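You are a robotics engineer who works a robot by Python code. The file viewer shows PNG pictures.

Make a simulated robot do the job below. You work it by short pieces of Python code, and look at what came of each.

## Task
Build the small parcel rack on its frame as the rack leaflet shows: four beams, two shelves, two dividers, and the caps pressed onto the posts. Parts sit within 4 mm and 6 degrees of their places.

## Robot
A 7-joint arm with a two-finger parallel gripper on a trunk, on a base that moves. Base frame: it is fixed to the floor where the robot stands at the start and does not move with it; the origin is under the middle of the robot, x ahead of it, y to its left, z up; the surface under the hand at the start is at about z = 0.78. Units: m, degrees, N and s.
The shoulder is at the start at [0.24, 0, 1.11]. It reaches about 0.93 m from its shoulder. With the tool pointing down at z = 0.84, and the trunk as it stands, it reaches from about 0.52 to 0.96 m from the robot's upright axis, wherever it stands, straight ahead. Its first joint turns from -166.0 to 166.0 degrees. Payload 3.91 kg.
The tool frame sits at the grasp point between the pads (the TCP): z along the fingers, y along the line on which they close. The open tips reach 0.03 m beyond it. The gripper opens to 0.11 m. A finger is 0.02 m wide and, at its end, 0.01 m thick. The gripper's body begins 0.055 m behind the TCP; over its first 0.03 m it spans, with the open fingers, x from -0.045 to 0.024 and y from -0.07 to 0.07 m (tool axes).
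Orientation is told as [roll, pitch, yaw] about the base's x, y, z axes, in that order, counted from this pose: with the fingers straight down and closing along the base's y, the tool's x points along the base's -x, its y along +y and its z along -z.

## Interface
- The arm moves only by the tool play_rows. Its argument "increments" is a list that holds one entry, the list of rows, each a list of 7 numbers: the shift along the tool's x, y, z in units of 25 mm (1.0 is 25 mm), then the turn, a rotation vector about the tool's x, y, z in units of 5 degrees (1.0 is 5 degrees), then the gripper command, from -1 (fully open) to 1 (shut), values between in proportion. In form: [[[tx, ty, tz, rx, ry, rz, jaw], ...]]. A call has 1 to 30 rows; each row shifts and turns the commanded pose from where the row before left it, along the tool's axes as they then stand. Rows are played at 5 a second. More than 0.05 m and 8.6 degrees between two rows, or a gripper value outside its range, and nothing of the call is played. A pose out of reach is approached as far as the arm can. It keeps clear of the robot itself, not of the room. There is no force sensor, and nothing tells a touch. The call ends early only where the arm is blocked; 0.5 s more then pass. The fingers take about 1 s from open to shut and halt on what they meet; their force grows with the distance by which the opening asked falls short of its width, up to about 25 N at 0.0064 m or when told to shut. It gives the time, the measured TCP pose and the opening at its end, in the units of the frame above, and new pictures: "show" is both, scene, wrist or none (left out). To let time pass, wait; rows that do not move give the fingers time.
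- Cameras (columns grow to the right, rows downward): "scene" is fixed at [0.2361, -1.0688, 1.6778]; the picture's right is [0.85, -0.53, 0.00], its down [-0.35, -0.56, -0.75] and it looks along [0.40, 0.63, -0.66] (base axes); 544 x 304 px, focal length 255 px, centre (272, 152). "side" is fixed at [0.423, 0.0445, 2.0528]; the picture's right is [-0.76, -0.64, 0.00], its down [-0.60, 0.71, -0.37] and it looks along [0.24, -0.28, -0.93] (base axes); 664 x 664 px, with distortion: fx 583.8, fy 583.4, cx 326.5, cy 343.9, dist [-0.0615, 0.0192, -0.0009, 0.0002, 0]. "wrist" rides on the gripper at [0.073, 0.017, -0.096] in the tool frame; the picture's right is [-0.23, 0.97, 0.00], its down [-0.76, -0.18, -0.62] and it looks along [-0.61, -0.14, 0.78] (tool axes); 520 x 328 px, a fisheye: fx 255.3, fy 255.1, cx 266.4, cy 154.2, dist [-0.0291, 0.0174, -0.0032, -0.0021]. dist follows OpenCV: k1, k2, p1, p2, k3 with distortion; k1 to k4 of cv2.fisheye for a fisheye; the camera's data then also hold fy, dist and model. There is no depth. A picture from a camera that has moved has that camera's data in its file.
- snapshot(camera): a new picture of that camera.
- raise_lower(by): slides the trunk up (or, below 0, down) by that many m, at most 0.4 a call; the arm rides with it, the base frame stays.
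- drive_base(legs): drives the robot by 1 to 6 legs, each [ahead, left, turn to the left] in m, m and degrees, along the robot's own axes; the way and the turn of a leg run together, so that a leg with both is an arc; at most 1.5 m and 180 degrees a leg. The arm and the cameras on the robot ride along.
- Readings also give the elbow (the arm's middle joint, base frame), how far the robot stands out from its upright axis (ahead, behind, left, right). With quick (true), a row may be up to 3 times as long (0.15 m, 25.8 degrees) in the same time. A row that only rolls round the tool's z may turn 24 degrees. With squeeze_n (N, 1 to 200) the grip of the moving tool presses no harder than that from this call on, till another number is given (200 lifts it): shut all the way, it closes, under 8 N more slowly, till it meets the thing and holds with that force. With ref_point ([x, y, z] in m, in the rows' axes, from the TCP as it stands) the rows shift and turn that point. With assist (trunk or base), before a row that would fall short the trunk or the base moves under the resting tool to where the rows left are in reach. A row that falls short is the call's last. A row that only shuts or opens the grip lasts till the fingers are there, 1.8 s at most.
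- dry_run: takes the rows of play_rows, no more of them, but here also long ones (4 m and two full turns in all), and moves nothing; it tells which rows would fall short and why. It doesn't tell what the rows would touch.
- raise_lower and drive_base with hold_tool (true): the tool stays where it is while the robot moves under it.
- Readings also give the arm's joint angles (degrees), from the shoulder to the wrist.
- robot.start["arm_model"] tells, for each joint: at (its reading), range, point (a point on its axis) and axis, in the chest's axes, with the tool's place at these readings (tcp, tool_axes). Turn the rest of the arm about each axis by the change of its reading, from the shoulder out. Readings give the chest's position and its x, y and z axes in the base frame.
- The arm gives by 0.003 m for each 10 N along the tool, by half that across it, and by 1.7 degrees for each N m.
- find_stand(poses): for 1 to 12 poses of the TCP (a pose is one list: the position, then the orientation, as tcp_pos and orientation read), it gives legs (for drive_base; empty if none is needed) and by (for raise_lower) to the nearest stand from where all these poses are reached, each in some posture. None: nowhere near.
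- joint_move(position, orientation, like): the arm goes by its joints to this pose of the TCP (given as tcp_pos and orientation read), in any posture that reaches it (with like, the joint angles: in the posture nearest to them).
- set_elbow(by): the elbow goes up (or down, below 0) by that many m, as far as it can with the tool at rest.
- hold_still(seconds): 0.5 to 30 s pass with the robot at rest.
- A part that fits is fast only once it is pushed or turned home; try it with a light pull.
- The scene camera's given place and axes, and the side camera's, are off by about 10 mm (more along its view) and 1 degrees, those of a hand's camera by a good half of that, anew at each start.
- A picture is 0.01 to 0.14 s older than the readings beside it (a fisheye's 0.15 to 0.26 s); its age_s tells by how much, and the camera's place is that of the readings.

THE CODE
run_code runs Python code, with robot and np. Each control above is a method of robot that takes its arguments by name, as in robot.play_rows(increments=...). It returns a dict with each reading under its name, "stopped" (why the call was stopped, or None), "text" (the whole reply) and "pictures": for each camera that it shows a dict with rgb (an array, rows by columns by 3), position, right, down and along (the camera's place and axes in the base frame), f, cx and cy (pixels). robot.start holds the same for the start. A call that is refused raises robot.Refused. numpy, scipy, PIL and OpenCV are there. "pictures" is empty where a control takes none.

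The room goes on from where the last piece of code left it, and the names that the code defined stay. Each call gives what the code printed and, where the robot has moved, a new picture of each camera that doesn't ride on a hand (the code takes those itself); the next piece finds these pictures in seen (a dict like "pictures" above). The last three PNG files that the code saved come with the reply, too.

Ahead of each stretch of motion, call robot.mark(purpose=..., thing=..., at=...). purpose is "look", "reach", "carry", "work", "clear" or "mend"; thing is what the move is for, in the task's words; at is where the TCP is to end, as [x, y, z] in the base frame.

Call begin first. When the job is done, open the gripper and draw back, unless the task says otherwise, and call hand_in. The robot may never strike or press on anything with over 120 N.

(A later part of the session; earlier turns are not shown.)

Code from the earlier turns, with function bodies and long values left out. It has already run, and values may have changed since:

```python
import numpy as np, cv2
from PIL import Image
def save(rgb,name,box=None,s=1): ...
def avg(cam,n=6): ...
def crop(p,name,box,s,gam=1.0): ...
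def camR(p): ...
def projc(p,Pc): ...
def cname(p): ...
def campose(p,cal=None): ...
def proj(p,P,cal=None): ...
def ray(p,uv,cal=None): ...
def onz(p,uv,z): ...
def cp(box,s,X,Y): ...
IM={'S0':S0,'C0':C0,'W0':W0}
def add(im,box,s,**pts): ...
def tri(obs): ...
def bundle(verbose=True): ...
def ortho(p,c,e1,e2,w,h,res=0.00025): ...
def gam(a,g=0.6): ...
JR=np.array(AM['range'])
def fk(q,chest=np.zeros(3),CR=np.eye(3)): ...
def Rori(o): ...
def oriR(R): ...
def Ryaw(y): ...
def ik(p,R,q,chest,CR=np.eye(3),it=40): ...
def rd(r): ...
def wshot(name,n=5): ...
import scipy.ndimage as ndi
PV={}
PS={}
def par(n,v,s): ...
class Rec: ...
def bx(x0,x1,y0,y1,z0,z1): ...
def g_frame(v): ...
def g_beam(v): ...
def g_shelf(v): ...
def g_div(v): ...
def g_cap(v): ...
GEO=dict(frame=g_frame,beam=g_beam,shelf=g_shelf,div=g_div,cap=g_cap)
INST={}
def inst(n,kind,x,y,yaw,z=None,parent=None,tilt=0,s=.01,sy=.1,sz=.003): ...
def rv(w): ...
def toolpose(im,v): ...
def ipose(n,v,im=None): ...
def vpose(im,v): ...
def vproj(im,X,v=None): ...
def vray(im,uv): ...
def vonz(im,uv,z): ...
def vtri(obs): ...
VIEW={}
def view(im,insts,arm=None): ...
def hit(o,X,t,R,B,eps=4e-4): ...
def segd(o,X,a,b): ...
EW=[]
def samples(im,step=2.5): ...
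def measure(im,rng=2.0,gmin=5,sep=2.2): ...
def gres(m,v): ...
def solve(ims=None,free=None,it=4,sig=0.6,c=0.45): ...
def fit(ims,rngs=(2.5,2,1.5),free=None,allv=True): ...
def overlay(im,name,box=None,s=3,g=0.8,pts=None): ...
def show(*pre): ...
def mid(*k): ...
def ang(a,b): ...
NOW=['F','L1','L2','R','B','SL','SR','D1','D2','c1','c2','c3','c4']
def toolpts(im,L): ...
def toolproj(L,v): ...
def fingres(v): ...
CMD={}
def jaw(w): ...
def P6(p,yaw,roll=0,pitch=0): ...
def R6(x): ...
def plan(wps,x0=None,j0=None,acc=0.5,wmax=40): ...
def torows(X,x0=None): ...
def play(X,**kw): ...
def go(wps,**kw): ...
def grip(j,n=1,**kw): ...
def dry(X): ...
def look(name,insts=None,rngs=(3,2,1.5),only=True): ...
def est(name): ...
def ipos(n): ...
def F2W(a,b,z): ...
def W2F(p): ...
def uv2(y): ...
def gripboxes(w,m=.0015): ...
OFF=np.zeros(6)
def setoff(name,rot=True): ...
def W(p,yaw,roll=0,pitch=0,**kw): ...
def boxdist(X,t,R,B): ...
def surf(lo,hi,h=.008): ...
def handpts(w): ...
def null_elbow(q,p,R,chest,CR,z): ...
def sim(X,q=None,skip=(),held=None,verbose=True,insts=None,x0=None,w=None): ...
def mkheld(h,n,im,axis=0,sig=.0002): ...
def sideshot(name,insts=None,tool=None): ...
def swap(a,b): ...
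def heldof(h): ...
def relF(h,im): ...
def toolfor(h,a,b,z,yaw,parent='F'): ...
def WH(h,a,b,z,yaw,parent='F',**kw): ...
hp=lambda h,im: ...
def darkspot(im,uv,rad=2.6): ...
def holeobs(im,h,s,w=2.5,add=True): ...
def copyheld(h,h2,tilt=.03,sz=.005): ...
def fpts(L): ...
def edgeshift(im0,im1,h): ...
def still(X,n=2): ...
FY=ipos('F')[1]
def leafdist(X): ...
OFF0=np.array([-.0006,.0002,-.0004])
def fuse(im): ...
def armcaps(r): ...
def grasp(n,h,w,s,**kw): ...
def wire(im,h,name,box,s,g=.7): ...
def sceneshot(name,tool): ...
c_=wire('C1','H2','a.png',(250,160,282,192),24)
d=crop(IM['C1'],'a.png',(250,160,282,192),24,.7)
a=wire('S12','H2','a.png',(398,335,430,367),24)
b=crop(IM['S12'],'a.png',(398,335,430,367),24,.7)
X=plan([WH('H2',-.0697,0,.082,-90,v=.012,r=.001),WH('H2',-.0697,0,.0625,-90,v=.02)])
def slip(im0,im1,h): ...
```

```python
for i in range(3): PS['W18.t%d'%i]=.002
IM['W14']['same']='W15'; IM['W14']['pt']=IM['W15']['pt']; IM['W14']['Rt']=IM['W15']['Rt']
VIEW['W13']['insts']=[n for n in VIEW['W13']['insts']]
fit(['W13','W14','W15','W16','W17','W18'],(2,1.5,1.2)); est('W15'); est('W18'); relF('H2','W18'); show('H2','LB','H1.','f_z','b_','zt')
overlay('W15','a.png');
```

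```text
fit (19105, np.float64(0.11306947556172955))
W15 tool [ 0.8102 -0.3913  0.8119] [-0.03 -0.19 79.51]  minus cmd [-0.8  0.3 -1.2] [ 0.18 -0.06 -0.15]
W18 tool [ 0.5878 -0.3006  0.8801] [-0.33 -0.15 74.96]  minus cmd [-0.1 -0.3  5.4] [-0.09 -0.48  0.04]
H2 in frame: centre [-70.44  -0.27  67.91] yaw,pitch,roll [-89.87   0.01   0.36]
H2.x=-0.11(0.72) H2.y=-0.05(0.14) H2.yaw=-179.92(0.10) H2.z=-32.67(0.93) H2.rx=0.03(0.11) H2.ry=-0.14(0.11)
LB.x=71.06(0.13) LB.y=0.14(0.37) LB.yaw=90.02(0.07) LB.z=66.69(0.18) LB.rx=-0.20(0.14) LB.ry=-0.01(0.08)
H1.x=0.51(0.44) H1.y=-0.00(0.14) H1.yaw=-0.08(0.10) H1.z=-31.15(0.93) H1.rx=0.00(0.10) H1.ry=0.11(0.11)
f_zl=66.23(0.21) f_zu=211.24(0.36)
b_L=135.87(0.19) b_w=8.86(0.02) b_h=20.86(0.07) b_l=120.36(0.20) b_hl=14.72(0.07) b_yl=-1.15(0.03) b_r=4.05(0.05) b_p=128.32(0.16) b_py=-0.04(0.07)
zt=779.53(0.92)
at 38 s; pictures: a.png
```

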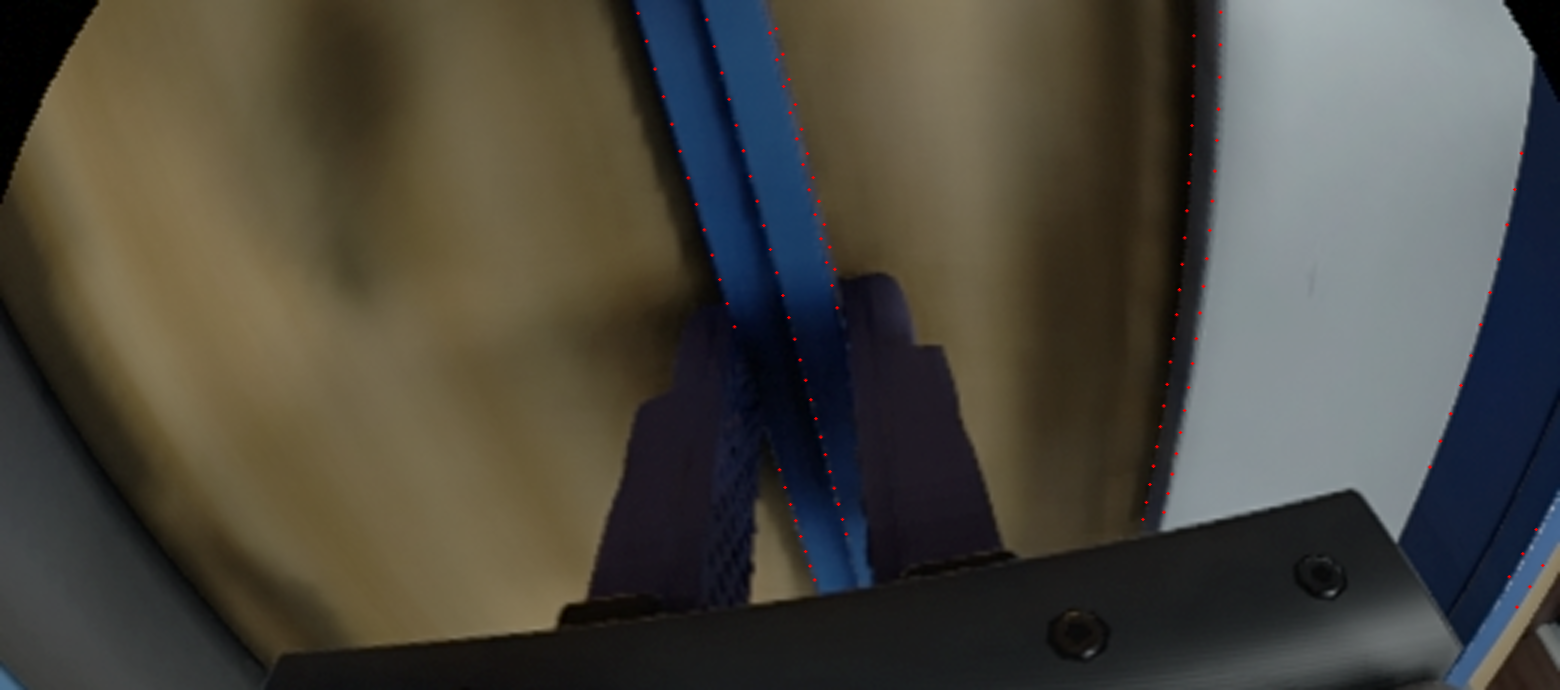

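```python
JR[1,1]=110.5
inst('LF','beam',-.0702,0,-90,z=.067,parent='F',tilt=.003,s=.001,sy=.004,sz=.0015); swap('H2','LF')
def release(thing,w,up=.003,n=2):
    x=CMD['x'].copy(); x[2]+=up; return np.array([np.r_[x,jaw(w)]]*n),x
OFF[:]=[*OFF0,0,0,0]
XA,x=release('',.045,.005)
c,y=ipos('SL'); print(c,y)
wp=[W(F2W(-.065,0.003,.335),FY+90,v=.2,r=.05),W(c+[-.02,-.02,.335],y,v=.22,r=.08),W(c+[0,0,.09],y,v=.2,r=.02),W(c+[0,0,.0385],y,v=.09)]
XB=plan(wp,x0=x,j0=jaw(.045)); sim(np.vstack([XA,XB])); dry(np.vstack([XA,XB]))
```

```text
[0.7882 0.022  0.7795] 78.15304774062523
sim rows 26 ik err 0.0000 q end [-73.89  79.77 100.51  92.38 100.82  80.16  81.09   1.09] min [-76.8  79.8  68.1  92.4  60.8  63.8  11.7   1.1] max [-47.7 110.5 112.5 143.7 100.8 100.6  81.1   1.3]
  near: fing-SL 3@25, fing-LF 12@0, cam-F 20@0, fing-F 32@11
dry: every row is in reach
at 38 s; pictures: scene, side
```

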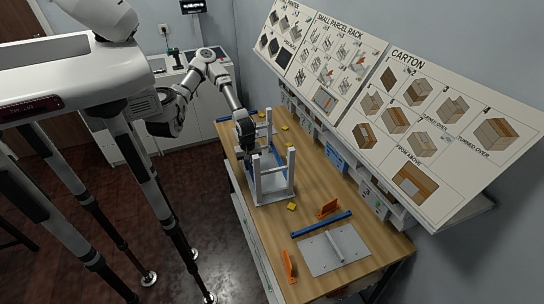

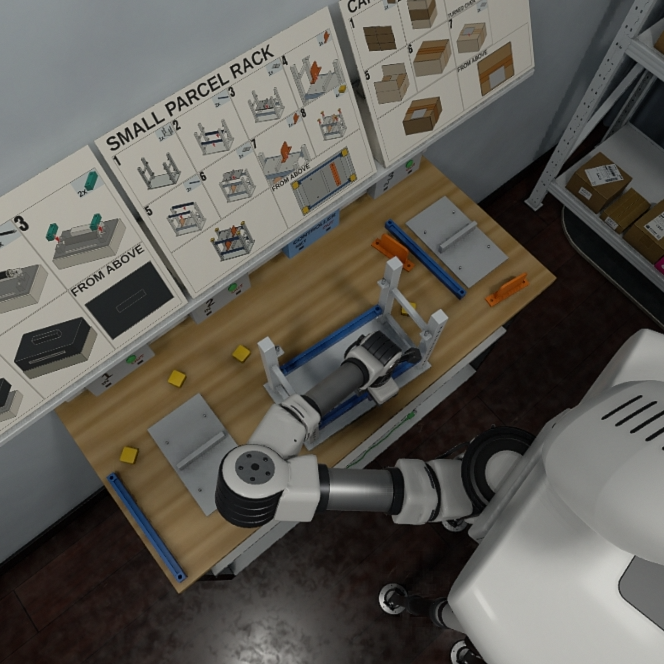

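```python
def release(w,up=.004):
    x=CMD['x'].copy(); x[2]+=up; rows=([np.r_[x,CMD['j']]] if up else [])+[np.r_[x,jaw(w)]]; return np.array(rows),x
XA,x=release(.045,.004); XB=plan(wp,x0=x,j0=jaw(.045))
robot.mark(purpose='clear',thing='lower front beam',at=[float(u) for u in x[:3]])
play(XA)
robot.mark(purpose='reach',thing='lower shelf',at=[float(u) for u in c+[0,0,.0385]])
r=play(still(XB)); look('W19'); pt,Rt=est('W19'); t,R=ipose('SL',PV); print('tool in shelf',(pt-t)@R*1000); sideshot('S14')
fit(['W19','S14'],(2,1.5)); show('LF','LB','s_')
overlay('W19','a.png'); overlay('S14','b.png',(240,230,470,460),5);
```

```text
t 38.4 tcp [0.589, -0.3007, 0.8773] ori [0.1, -0.3, 74.9] w 0.0456 | q [-47.4, 106.1, 112.6, 142.3, 97.7, 63.9, 11.3] elbow [0.5759, 0.0191, 1.2482] chest [0.2129, -0.2128, 1.1609] stopped: None
  rows 2 read-cmd mm [ 1.1 -0.4 -1.4] deg [ 0.17 -0.11 -0.02]
t 43.8 tcp [0.7889, 0.0223, 0.82] ori [0.1, 0.0, 77.9] w 0.0456 | q [-73.5, 82.4, 102.9, 92.8, 98.5, 77.6, 80.6] elbow [0.4524, 0.1176, 1.106] chest [0.2128, -0.2127, 1.1608] stopped: None
  rows 26 read-cmd mm [0.1 0.5 1.6] deg [ 0.02  0.1  -0.25]
fit (373, np.float64(0.21587481723120355))
W19 tool [0.7889 0.0212 0.8188] [-0.11 -0.06 77.85]  minus cmd [ 0.1 -0.7  0.3] [ 0.04 -0.12 -0.3 ]
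tool in shelf [-0.6854 -0.8734 39.2469]
fit (20466, np.float64(0.11336483388232205))
LF.x=-69.70(0.33) LF.y=-0.07(0.63) LF.yaw=-90.02(0.12) LF.z=67.41(1.33) LF.rx=-0.00(0.17) LF.ry=-0.01(0.17)
LB.x=71.13(0.13) LB.y=0.14(0.30) LB.yaw=90.01(0.06) LB.z=66.63(0.17) LB.rx=-0.22(0.14) LB.ry=-0.01(0.07)
s_w=69.56(0.08) s_L=118.16(0.14) s_t=5.19(0.12) s_rl=59.08(0.11) s_rw=5.56(0.03) s_rh=31.36(0.14)
at 44 s; pictures: scene, side, a.png, b.png
```

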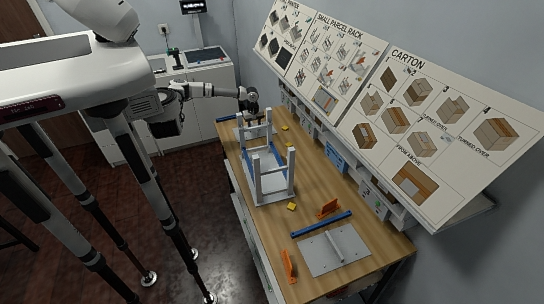

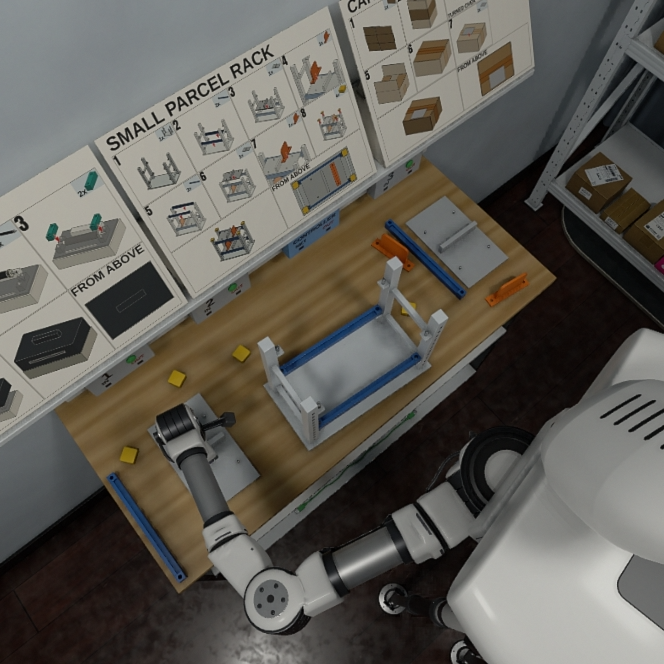

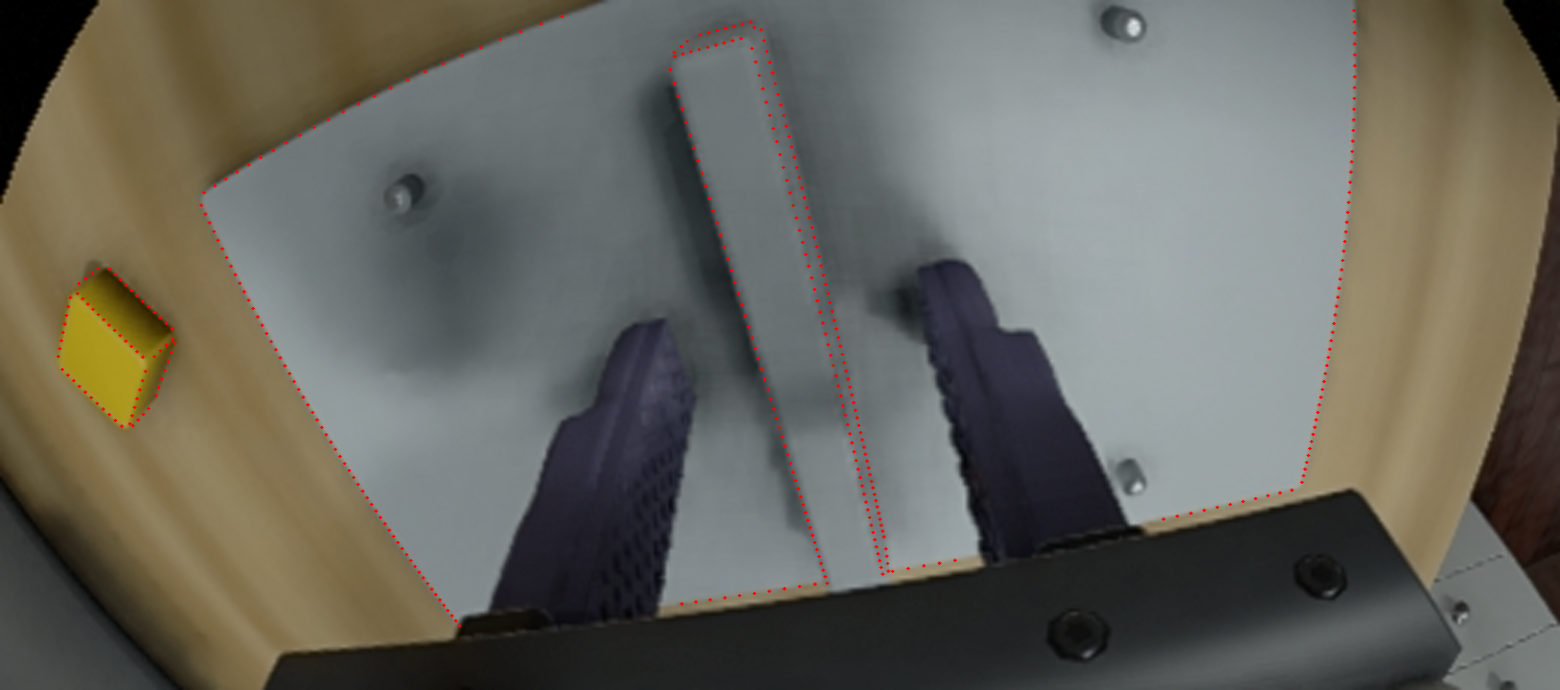

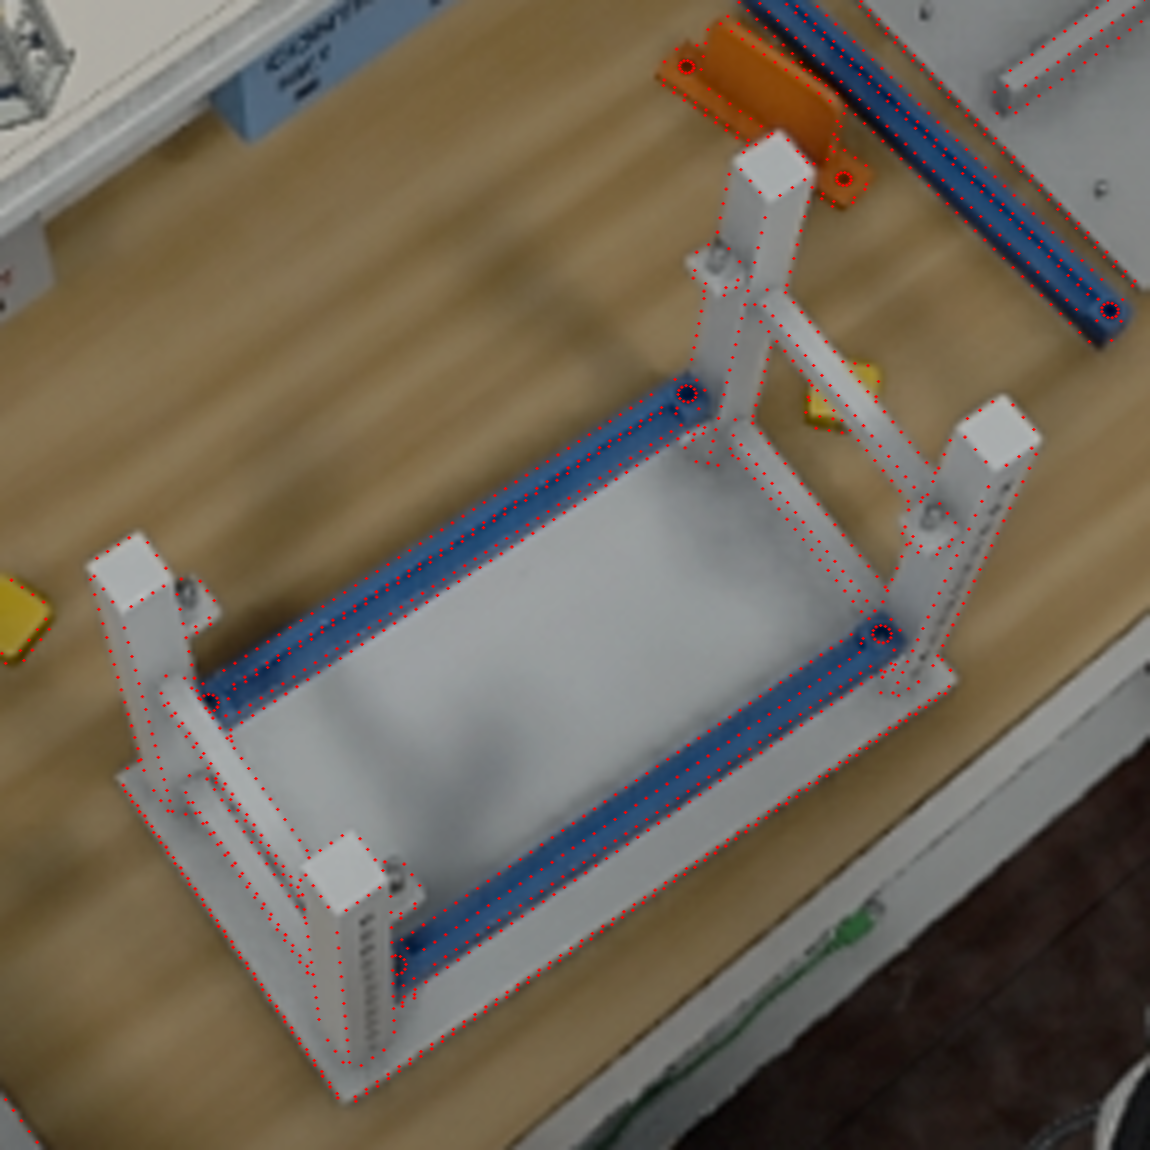

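```python
grasp('SL','H3','W20','S15')
FY=ipos('F')[1]; c=CMD['x'][:3]+OFF[:3]; y=CMD['x'][5]
wp=[W([c[0],c[1],.86],y,v=.12,r=.02),W([c[0]-.025,c[1]-.01,1.122],y-30,v=.22,r=.05),WH('H3',0,0,.305,0,v=.2,r=.03),WH('H3',0,0,.236,0,v=.09)]
XD=plan(wp); q=sim(XD,held=heldof('H3')); dry(XD); print(XD[:,:6])
XE=plan([WH('H3',0,0,.081,0,v=.09)],x0=XD[-1][:6]); sim(XE,q,held=heldof('H3'),x0=XD[-1][:6])
overlay('W20','a.png');
```

```text
t 44.8 tcp [0.7889, 0.0223, 0.82] ori [0.1, 0.0, 78.0] w 0.0119 | q [-73.5, 82.4, 102.9, 92.7, 98.5, 77.6, 80.6] elbow [0.4524, 0.1176, 1.106] chest [0.2128, -0.2127, 1.1608] stopped: None
  rows 1 read-cmd mm [0.1 0.5 1.6] deg [ 0.02  0.1  -0.15]
fit (66, np.float64(0.12505768333281034))
fit (21780, np.float64(0.11226474831182072))
H3.x=0.39(0.27) H3.y=-0.21(0.13) H3.yaw=0.14(0.08) H3.z=-38.82(0.83) H3.rx=0.11(0.04) H3.ry=0.08(0.07)
W20 tool [0.7887 0.0216 0.8187] [-0.02 -0.03 77.96]  minus cmd [-0.1 -0.2  0.3] [ 0.03 -0.03 -0.2 ]
sim rows 21 ik err 0.0000 q end [-50.17 102.01  78.44 129.36  73.45  90.98 114.21   1.24] min [-77.4  83.1  69.7  93.2  65.7  78.3  80.3   1.1] max [-50.2 105.8 102.2 129.4  97.7  99.9 115.3   1.3]
  near: held-F 20@18, held-c2 36@0, held-c1 39@0
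dry: every row is in reach
[[  0.7888   0.0218   0.8278   0.       0.      78.153 ]
 [  0.7886   0.0218   0.8516   0.       0.      77.974 ]
 [  0.7862   0.0208   0.8879   0.       0.      75.0089]
 [  0.7821   0.0192   0.9302   0.       0.      70.1645]
 [  0.7781   0.0176   0.9725   0.       0.      65.3202]
 [  0.7741   0.0159   1.0148   0.       0.      60.4758]
 [  0.77     0.0143   1.0571   0.       0.      55.6314]
 [  0.7647   0.0085   1.0981  -0.0015  -0.0011  50.1199]
 [  0.7539  -0.0189   1.1207  -0.0106  -0.0077  42.4625]
 [  0.7419  -0.0555   1.1228  -0.0231  -0.0168  35.241 ]
 [  0.7299  -0.0923   1.1229  -0.0357  -0.026   28.1944]
 [  0.7179  -0.1291   1.1231  -0.0482  -0.0352  21.1478]
 [  0.7059  -0.1658   1.1233  -0.0608  -0.0443  14.1013]
 [  0.694   -0.2026   1.1235  -0.0734  -0.0535   7.0547]
 [  0.682   -0.2393   1.1237  -0.086   -0.0627   0.0082]
 [  0.67    -0.2761   1.1239  -0.0986  -0.0719  -7.0384]
 [  0.6594  -0.3087   1.119   -0.1098  -0.08   -13.2859]
 [  0.6563  -0.3183   1.0993  -0.1131  -0.0824 -15.1313]
 [  0.6562  -0.3186   1.0818  -0.1131  -0.0825 -15.1778]
 [  0.6562  -0.3186   1.0644  -0.1131  -0.0825 -15.1778]
 [  0.6562  -0.3186   1.0551  -0.1131  -0.0825 -15.1778]]
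sim rows 10 ik err 0.0000 q end [-48.26  92.01 100.72 131.03  95.59  80.47 111.75   1.17] min [-50.1  92.   79.7 129.8  74.7  80.5 111.7   1.2] max [-48.3 101.5 100.7 131.8  95.6  90.3 114.    1.2]
  near: held-LF -1@9, held-LB -0@9, held-F 2@1, fore-F 36@9
at 45 s; pictures: scene, side, a.png
```

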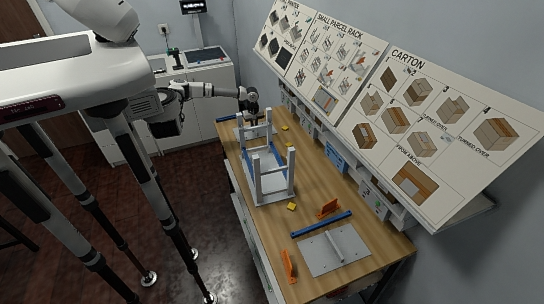

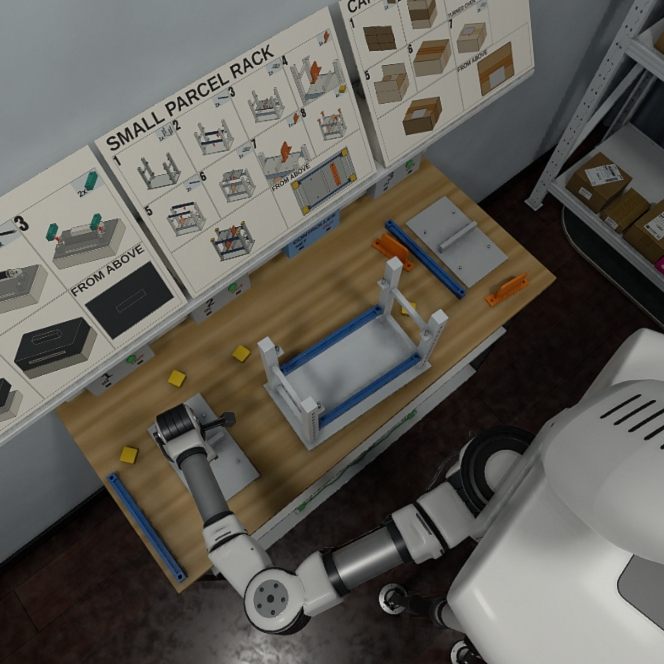

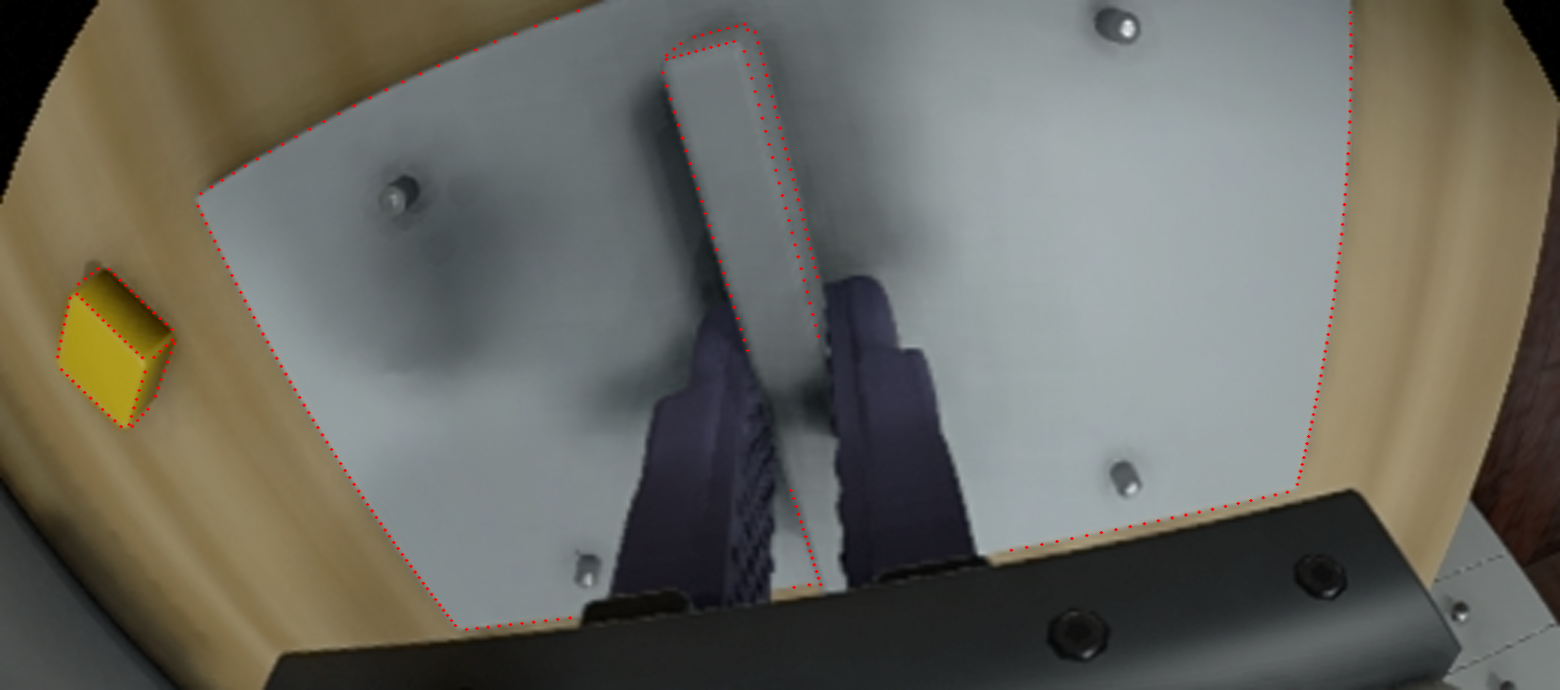

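```python
robot.mark(purpose='carry',thing='lower shelf',at=[float(u) for u in F2W(0,0,.081+.039)])
r=play(still(XD))
def reheld(h,h2,w,s=None):
    copyheld(h,h2); PS[h2+'.x']=.003; swap(h,h2); look(w,[k for k in NOW if k!=h2]); view(w,NOW)
    fit([w],(4,3,2,1.5),free=lambda k:k.startswith(w+'.') or k.startswith(h2+'.'),allv=False); show(h+'.',h2+'.')
    if s: sideshot(s,tool=w); fit([w,s],(1.5,))
    est(w); return relF(h2,w)
reheld('H3','H3b','W21','S16'); overlay('W21','a.png'); overlay('S16','b.png',(240,230,470,460),5);
```

```text
t 49.5 tcp [0.6544, -0.3193, 1.0534] ori [0.0, -0.3, -15.2] w 0.0119 | q [-50.0, 101.1, 78.1, 129.9, 74.1, 91.7, 113.5] elbow [0.5672, 0.0325, 1.2365] chest [0.2129, -0.2127, 1.1605] stopped: None
  rows 23 read-cmd mm [-1.8 -0.7 -1.7] deg [ 0.05 -0.24 -0.02]
fit (332, np.float64(0.18319026760301846))
fit (548, np.float64(0.1800799720930354))
H3.x=0.39(0.27) H3.y=-0.21(0.13) H3.yaw=0.14(0.08) H3.z=-38.82(0.83) H3.rx=0.11(0.04) H3.ry=0.08(0.07)
H3b.x=0.27(0.06) H3b.y=-0.12(0.05) H3b.yaw=0.08(0.05) H3b.z=-38.76(0.08) H3b.rx=0.10(0.04) H3b.ry=0.05(0.09)
fit (22960, np.float64(0.1118125616377259))
W21 tool [ 0.6548 -0.3196  1.0542] [ -0.03  -0.24 -15.19]  minus cmd [-1.4 -1.  -0.9] [ 0.04 -0.18 -0.02]
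H3b in frame: centre [ -0.48  -1.37 235.54] yaw,pitch,roll [-0.09 -0.18  0.07]
at 50 s; pictures: scene, side, a.png, b.png
```

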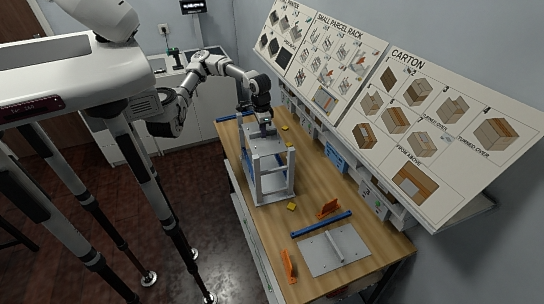

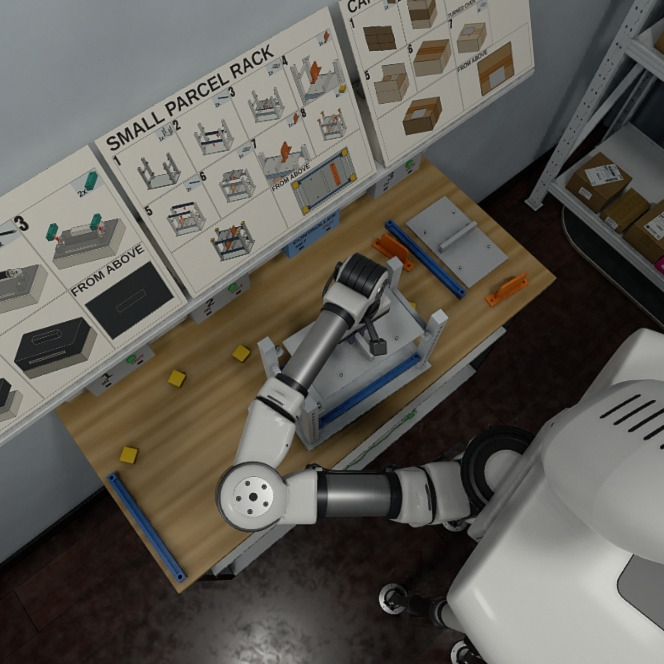

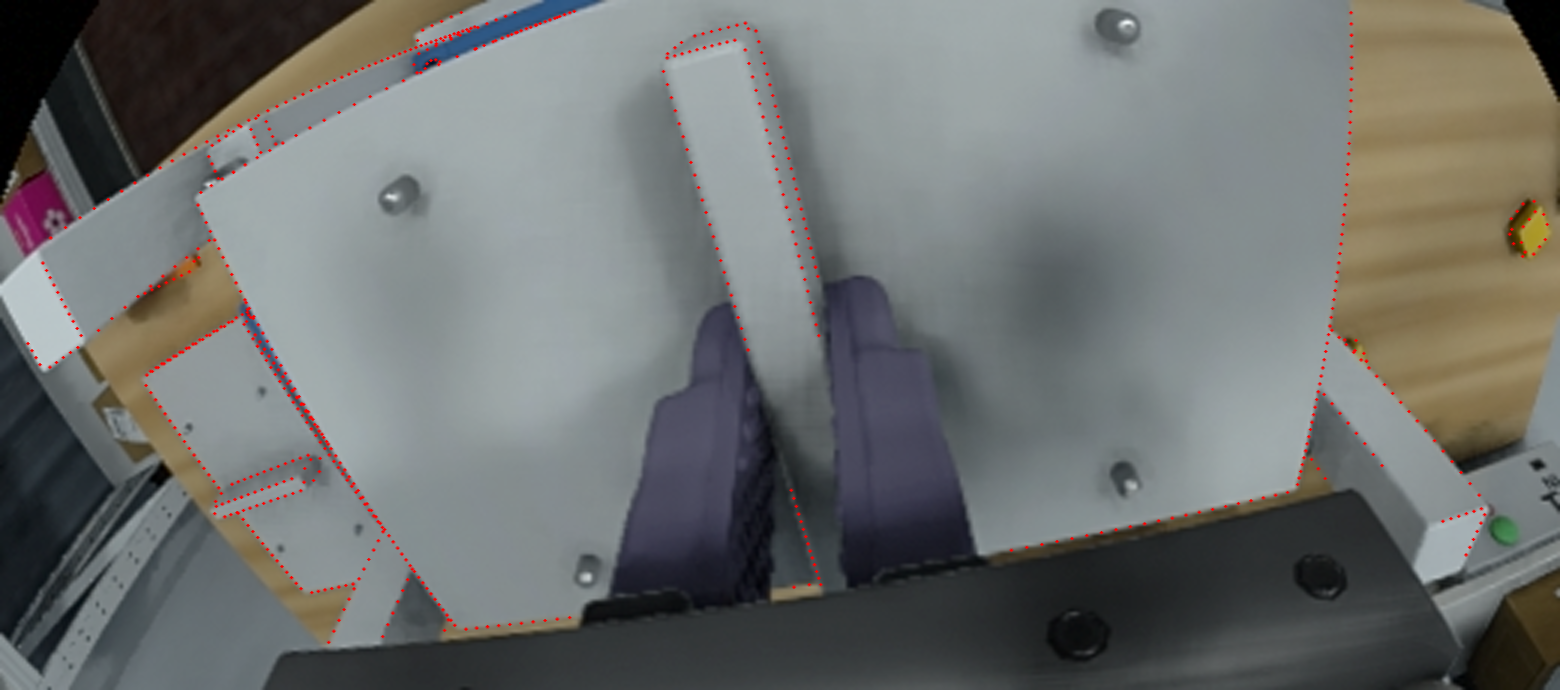

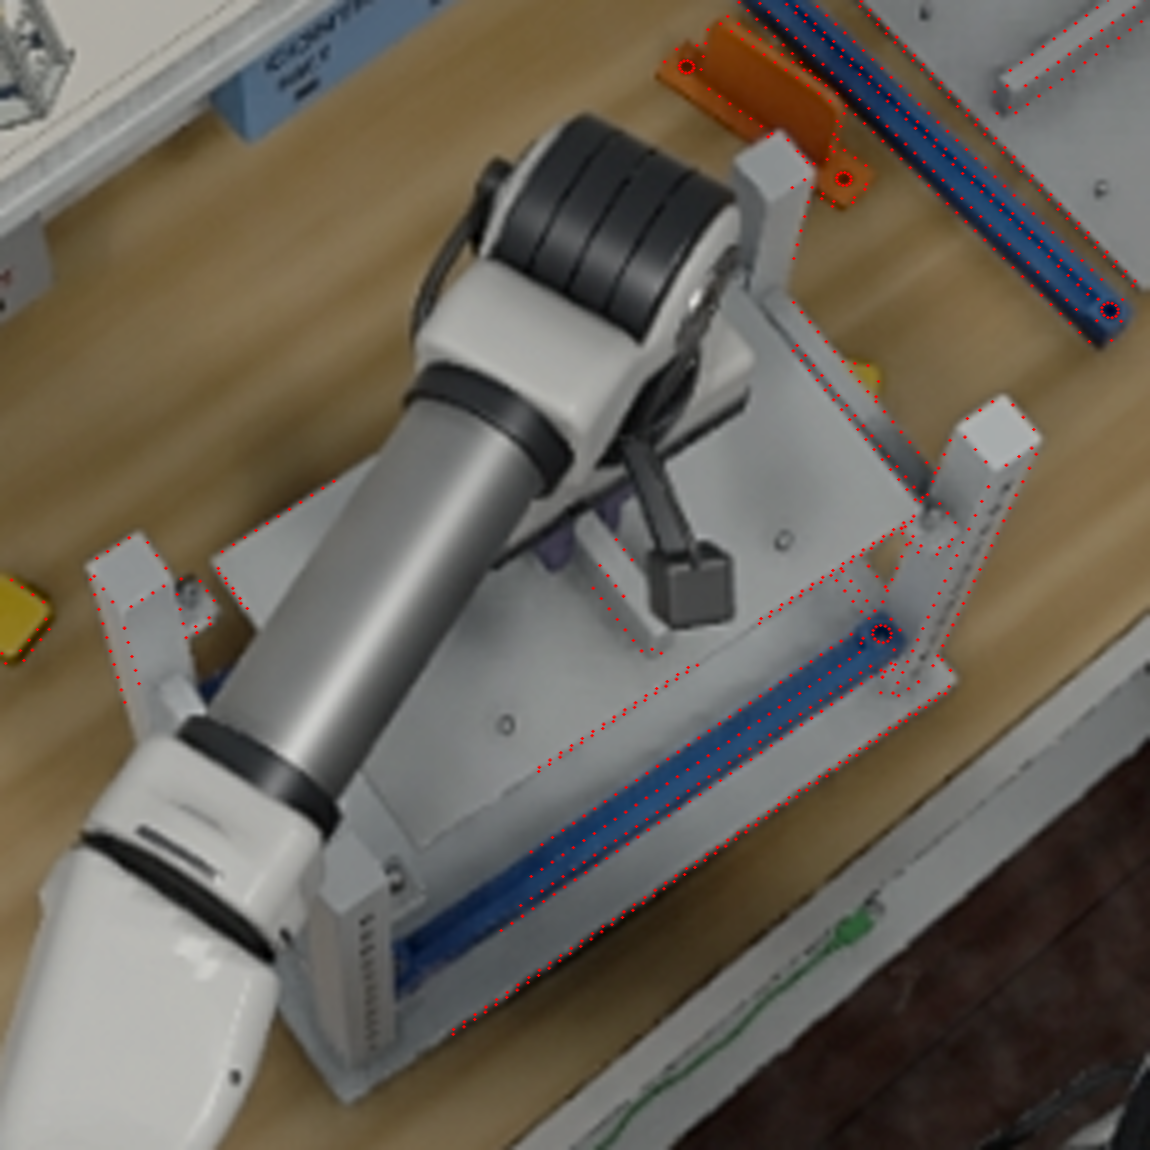

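```python
OFF[:]=[-.0010,-.0005,-.0006,0,-.1,0]
X=plan([WH('H3b',.0005,0,.228,0,v=.025,r=.003),WH('H3b',.0005,0,.195,0,v=.045,r=.005),WH('H3b',.0005,0,.11,0,v=.12,r=.005),WH('H3b',.0005,0,.092,0,v=.05)])
sim(X,held=heldof('H3b'))
r=play(still(X)); reheld('H3b','H3c','W22','S17'); overlay('W22','a.png'); overlay('S17','b.png',(240,230,470,460),5);
```

```text
sim rows 11 ik err 0.0000 q end [-48.56  91.85  98.66 131.2   94.35  82.16 111.92   1.17] min [-49.9  91.9  78.6 129.6  74.5  82.2 111.9   1.2] max [-48.6 100.9  98.7 131.7  94.4  91.6 113.8   1.2]
  near: held-F 2@3, held-LF 5@10, held-LB 5@10
t 52.2 tcp [0.6585, -0.3176, 0.9102] ori [0.0, -0.3, -15.2] w 0.0119 | q [-48.5, 92.1, 99.0, 131.1, 94.6, 81.7, 112.0] elbow [0.5849, 0.0299, 1.1674] chest [0.2129, -0.2127, 1.1605] stopped: None
  rows 13 read-cmd mm [ 1.3  0.4 -1.1] deg [ 0.01 -0.35 -0.1 ]
fit (637, np.float64(0.21535179737075105))
fit (849, np.float64(0.18023362170779314))
H3b.x=0.31(0.26) H3b.y=-0.14(0.12) H3b.yaw=0.07(0.08) H3b.z=-38.81(0.81) H3b.rx=0.10(0.05) H3b.ry=0.06(0.09)
H3c.x=0.26(0.06) H3c.y=-0.20(0.04) H3c.yaw=0.06(0.05) H3c.z=-38.81(0.07) H3c.rx=0.08(0.03) H3c.ry=-0.00(0.08)
fit (24532, np.float64(0.11286138509162813))
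W22 tool [ 0.6586 -0.3182  0.9096] [ -0.02  -0.26 -15.21]  minus cmd [ 1.4 -0.2 -1.7] [-0.   -0.31 -0.11]
H3c in frame: centre [ 2.95  0.92 90.85] yaw,pitch,roll [-0.13 -0.25  0.06]
at 52 s; pictures: scene, side, a.png, b.png
```

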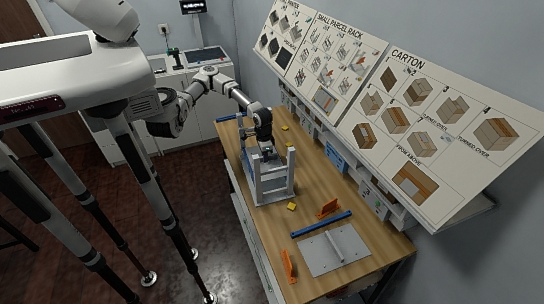

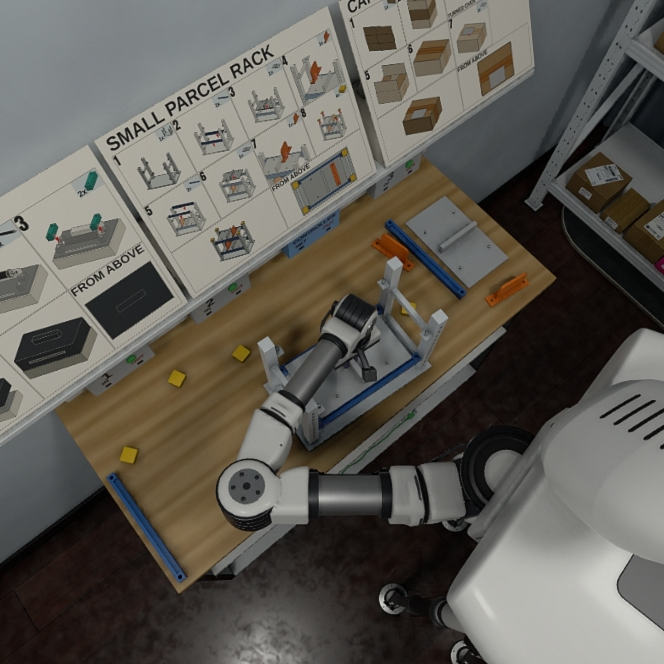

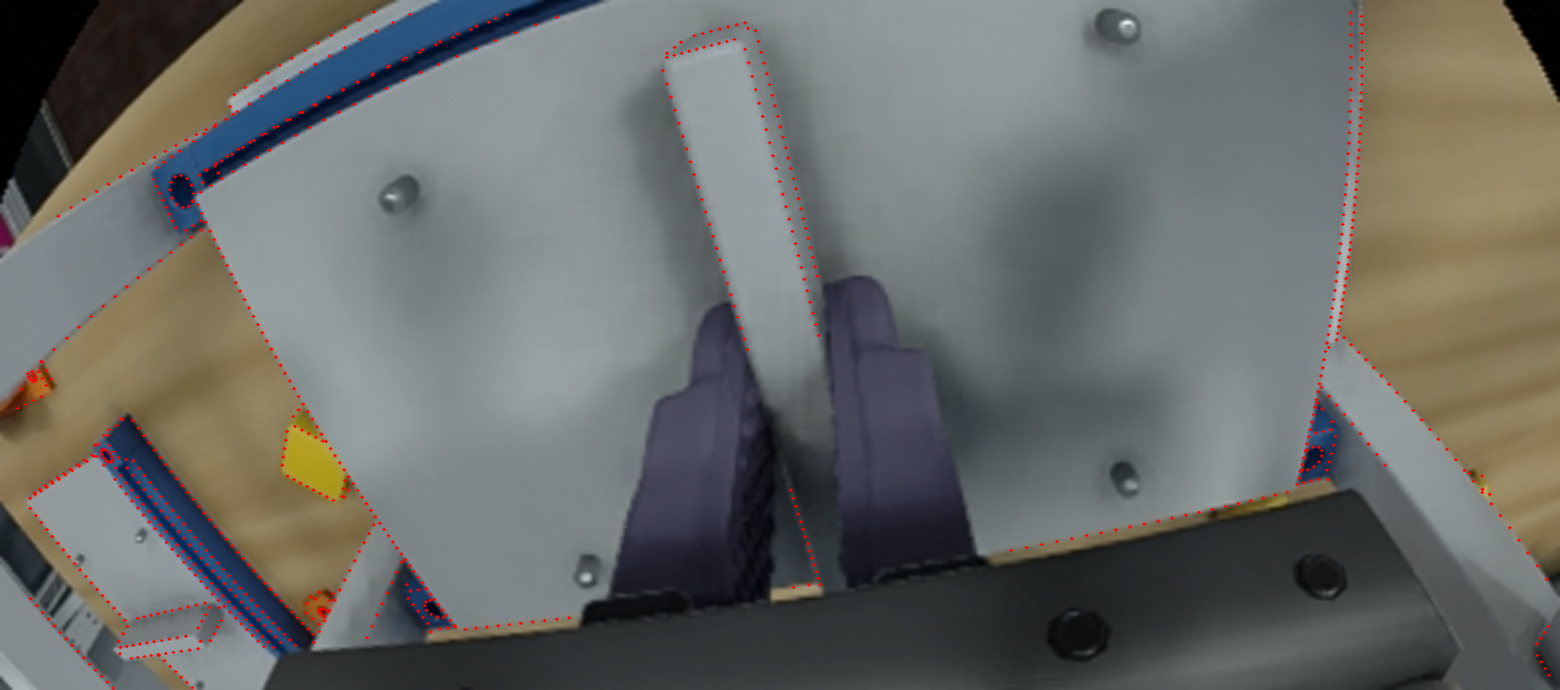

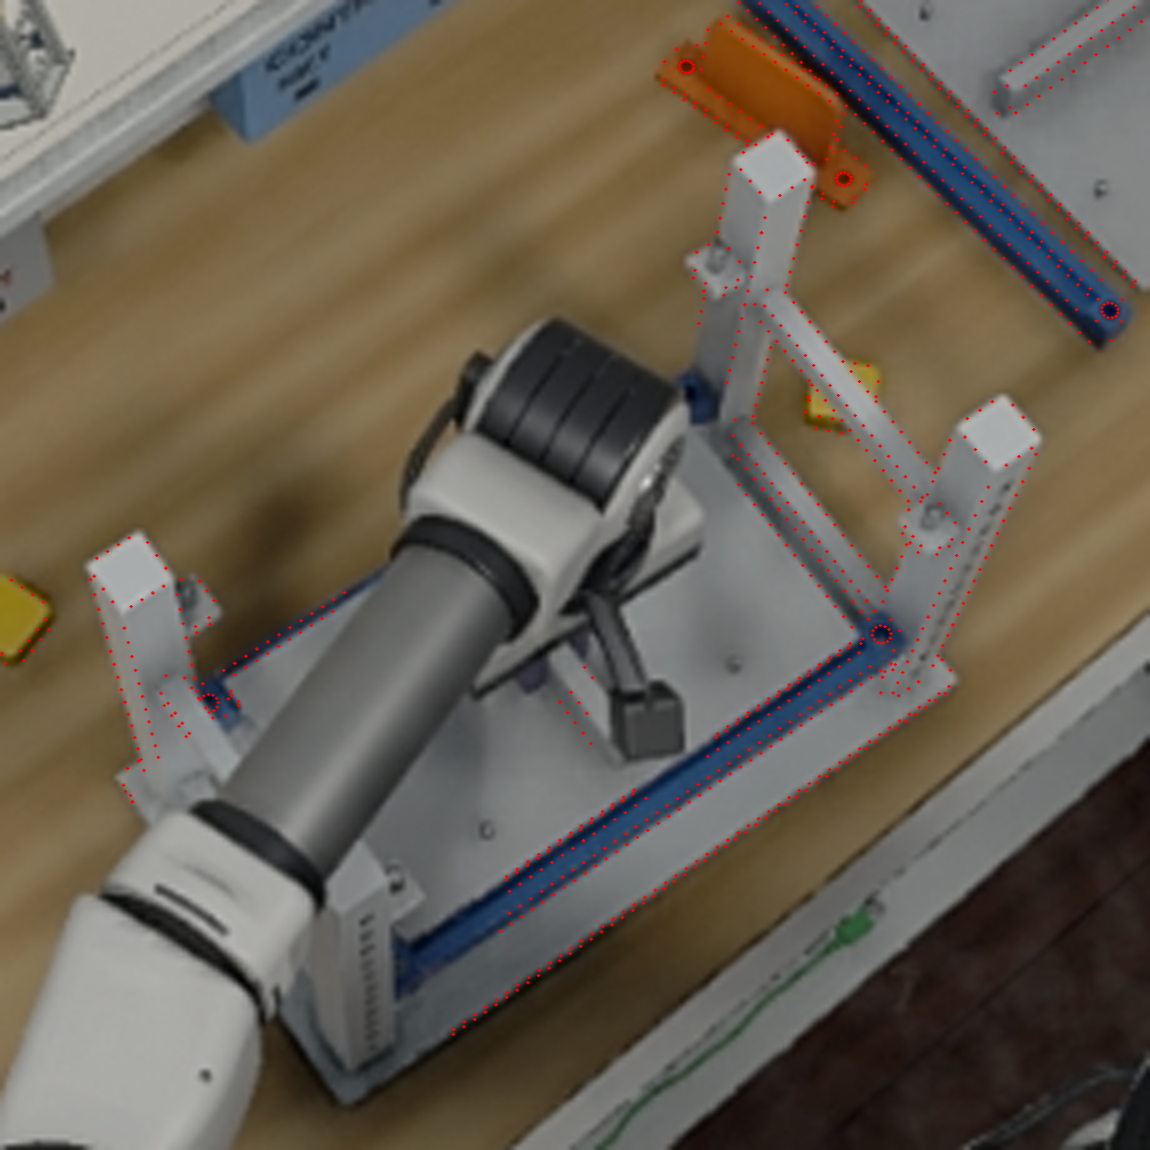

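```python
show('LB','LF')
OFF[:]=[.0012,-.0002,-.0012,0,-.2,-.08]
X=plan([WH('H3c',.0004,0,.0895,0,v=.012,r=.0007),WH('H3c',.0004,0,.079,0,v=.018)])
r=play(still(X)); reheld('H3c','H3d','W23'); overlay('W23','a.png'); show('LB','LF')
```

```text
LB.x=71.14(0.11) LB.y=0.20(0.21) LB.yaw=90.00(0.06) LB.z=66.79(0.16) LB.rx=-0.23(0.14) LB.ry=0.01(0.07)
LF.x=-69.63(0.13) LF.y=-0.04(0.34) LF.yaw=-90.01(0.06) LF.z=67.05(0.47) LF.rx=-0.04(0.17) LF.ry=0.03(0.15)
t 53.7 tcp [0.654, -0.3189, 0.9016] ori [0.0, 0.0, -15.3] w 0.0119 | q [-48.2, 91.7, 100.2, 131.1, 95.5, 81.3, 111.6] elbow [0.5797, 0.0293, 1.1659] chest [0.2126, -0.2128, 1.1607] stopped: None
  rows 7 read-cmd mm [-0.9 -0.7  2.7] deg [ 0.02 -0.2  -0.3 ]
fit (636, np.float64(0.1910923593631027))
fit (692, np.float64(0.19571045492896882))
H3c.x=0.34(0.25) H3c.y=-0.20(0.12) H3c.yaw=0.03(0.08) H3c.z=-38.91(0.80) H3c.rx=0.07(0.04) H3c.ry=0.01(0.09)
H3d.x=0.09(0.09) H3d.y=-0.04(0.05) H3d.yaw=0.02(0.07) H3d.z=-38.31(0.16) H3d.rx=0.07(0.05) H3d.ry=0.35(0.13)
W23 tool [ 0.6558 -0.3189  0.9019] [ -0.05  -0.08 -15.2 ]  minus cmd [ 0.9 -0.7  3. ] [-0.05 -0.27 -0.2 ]
H3d in frame: centre [-0.01 -0.39 83.76] yaw,pitch,roll [-0.13  0.27  0.02]
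LB.x=71.14(0.11) LB.y=0.20(0.21) LB.yaw=90.00(0.06) LB.z=66.79(0.16) LB.rx=-0.23(0.14) LB.ry=0.01(0.07)
LF.x=-69.63(0.13) LF.y=-0.04(0.34) LF.yaw=-90.01(0.06) LF.z=67.05(0.47) LF.rx=-0.04(0.17) LF.ry=0.03(0.15)
at 54 s; pictures: scene, side, a.png
```

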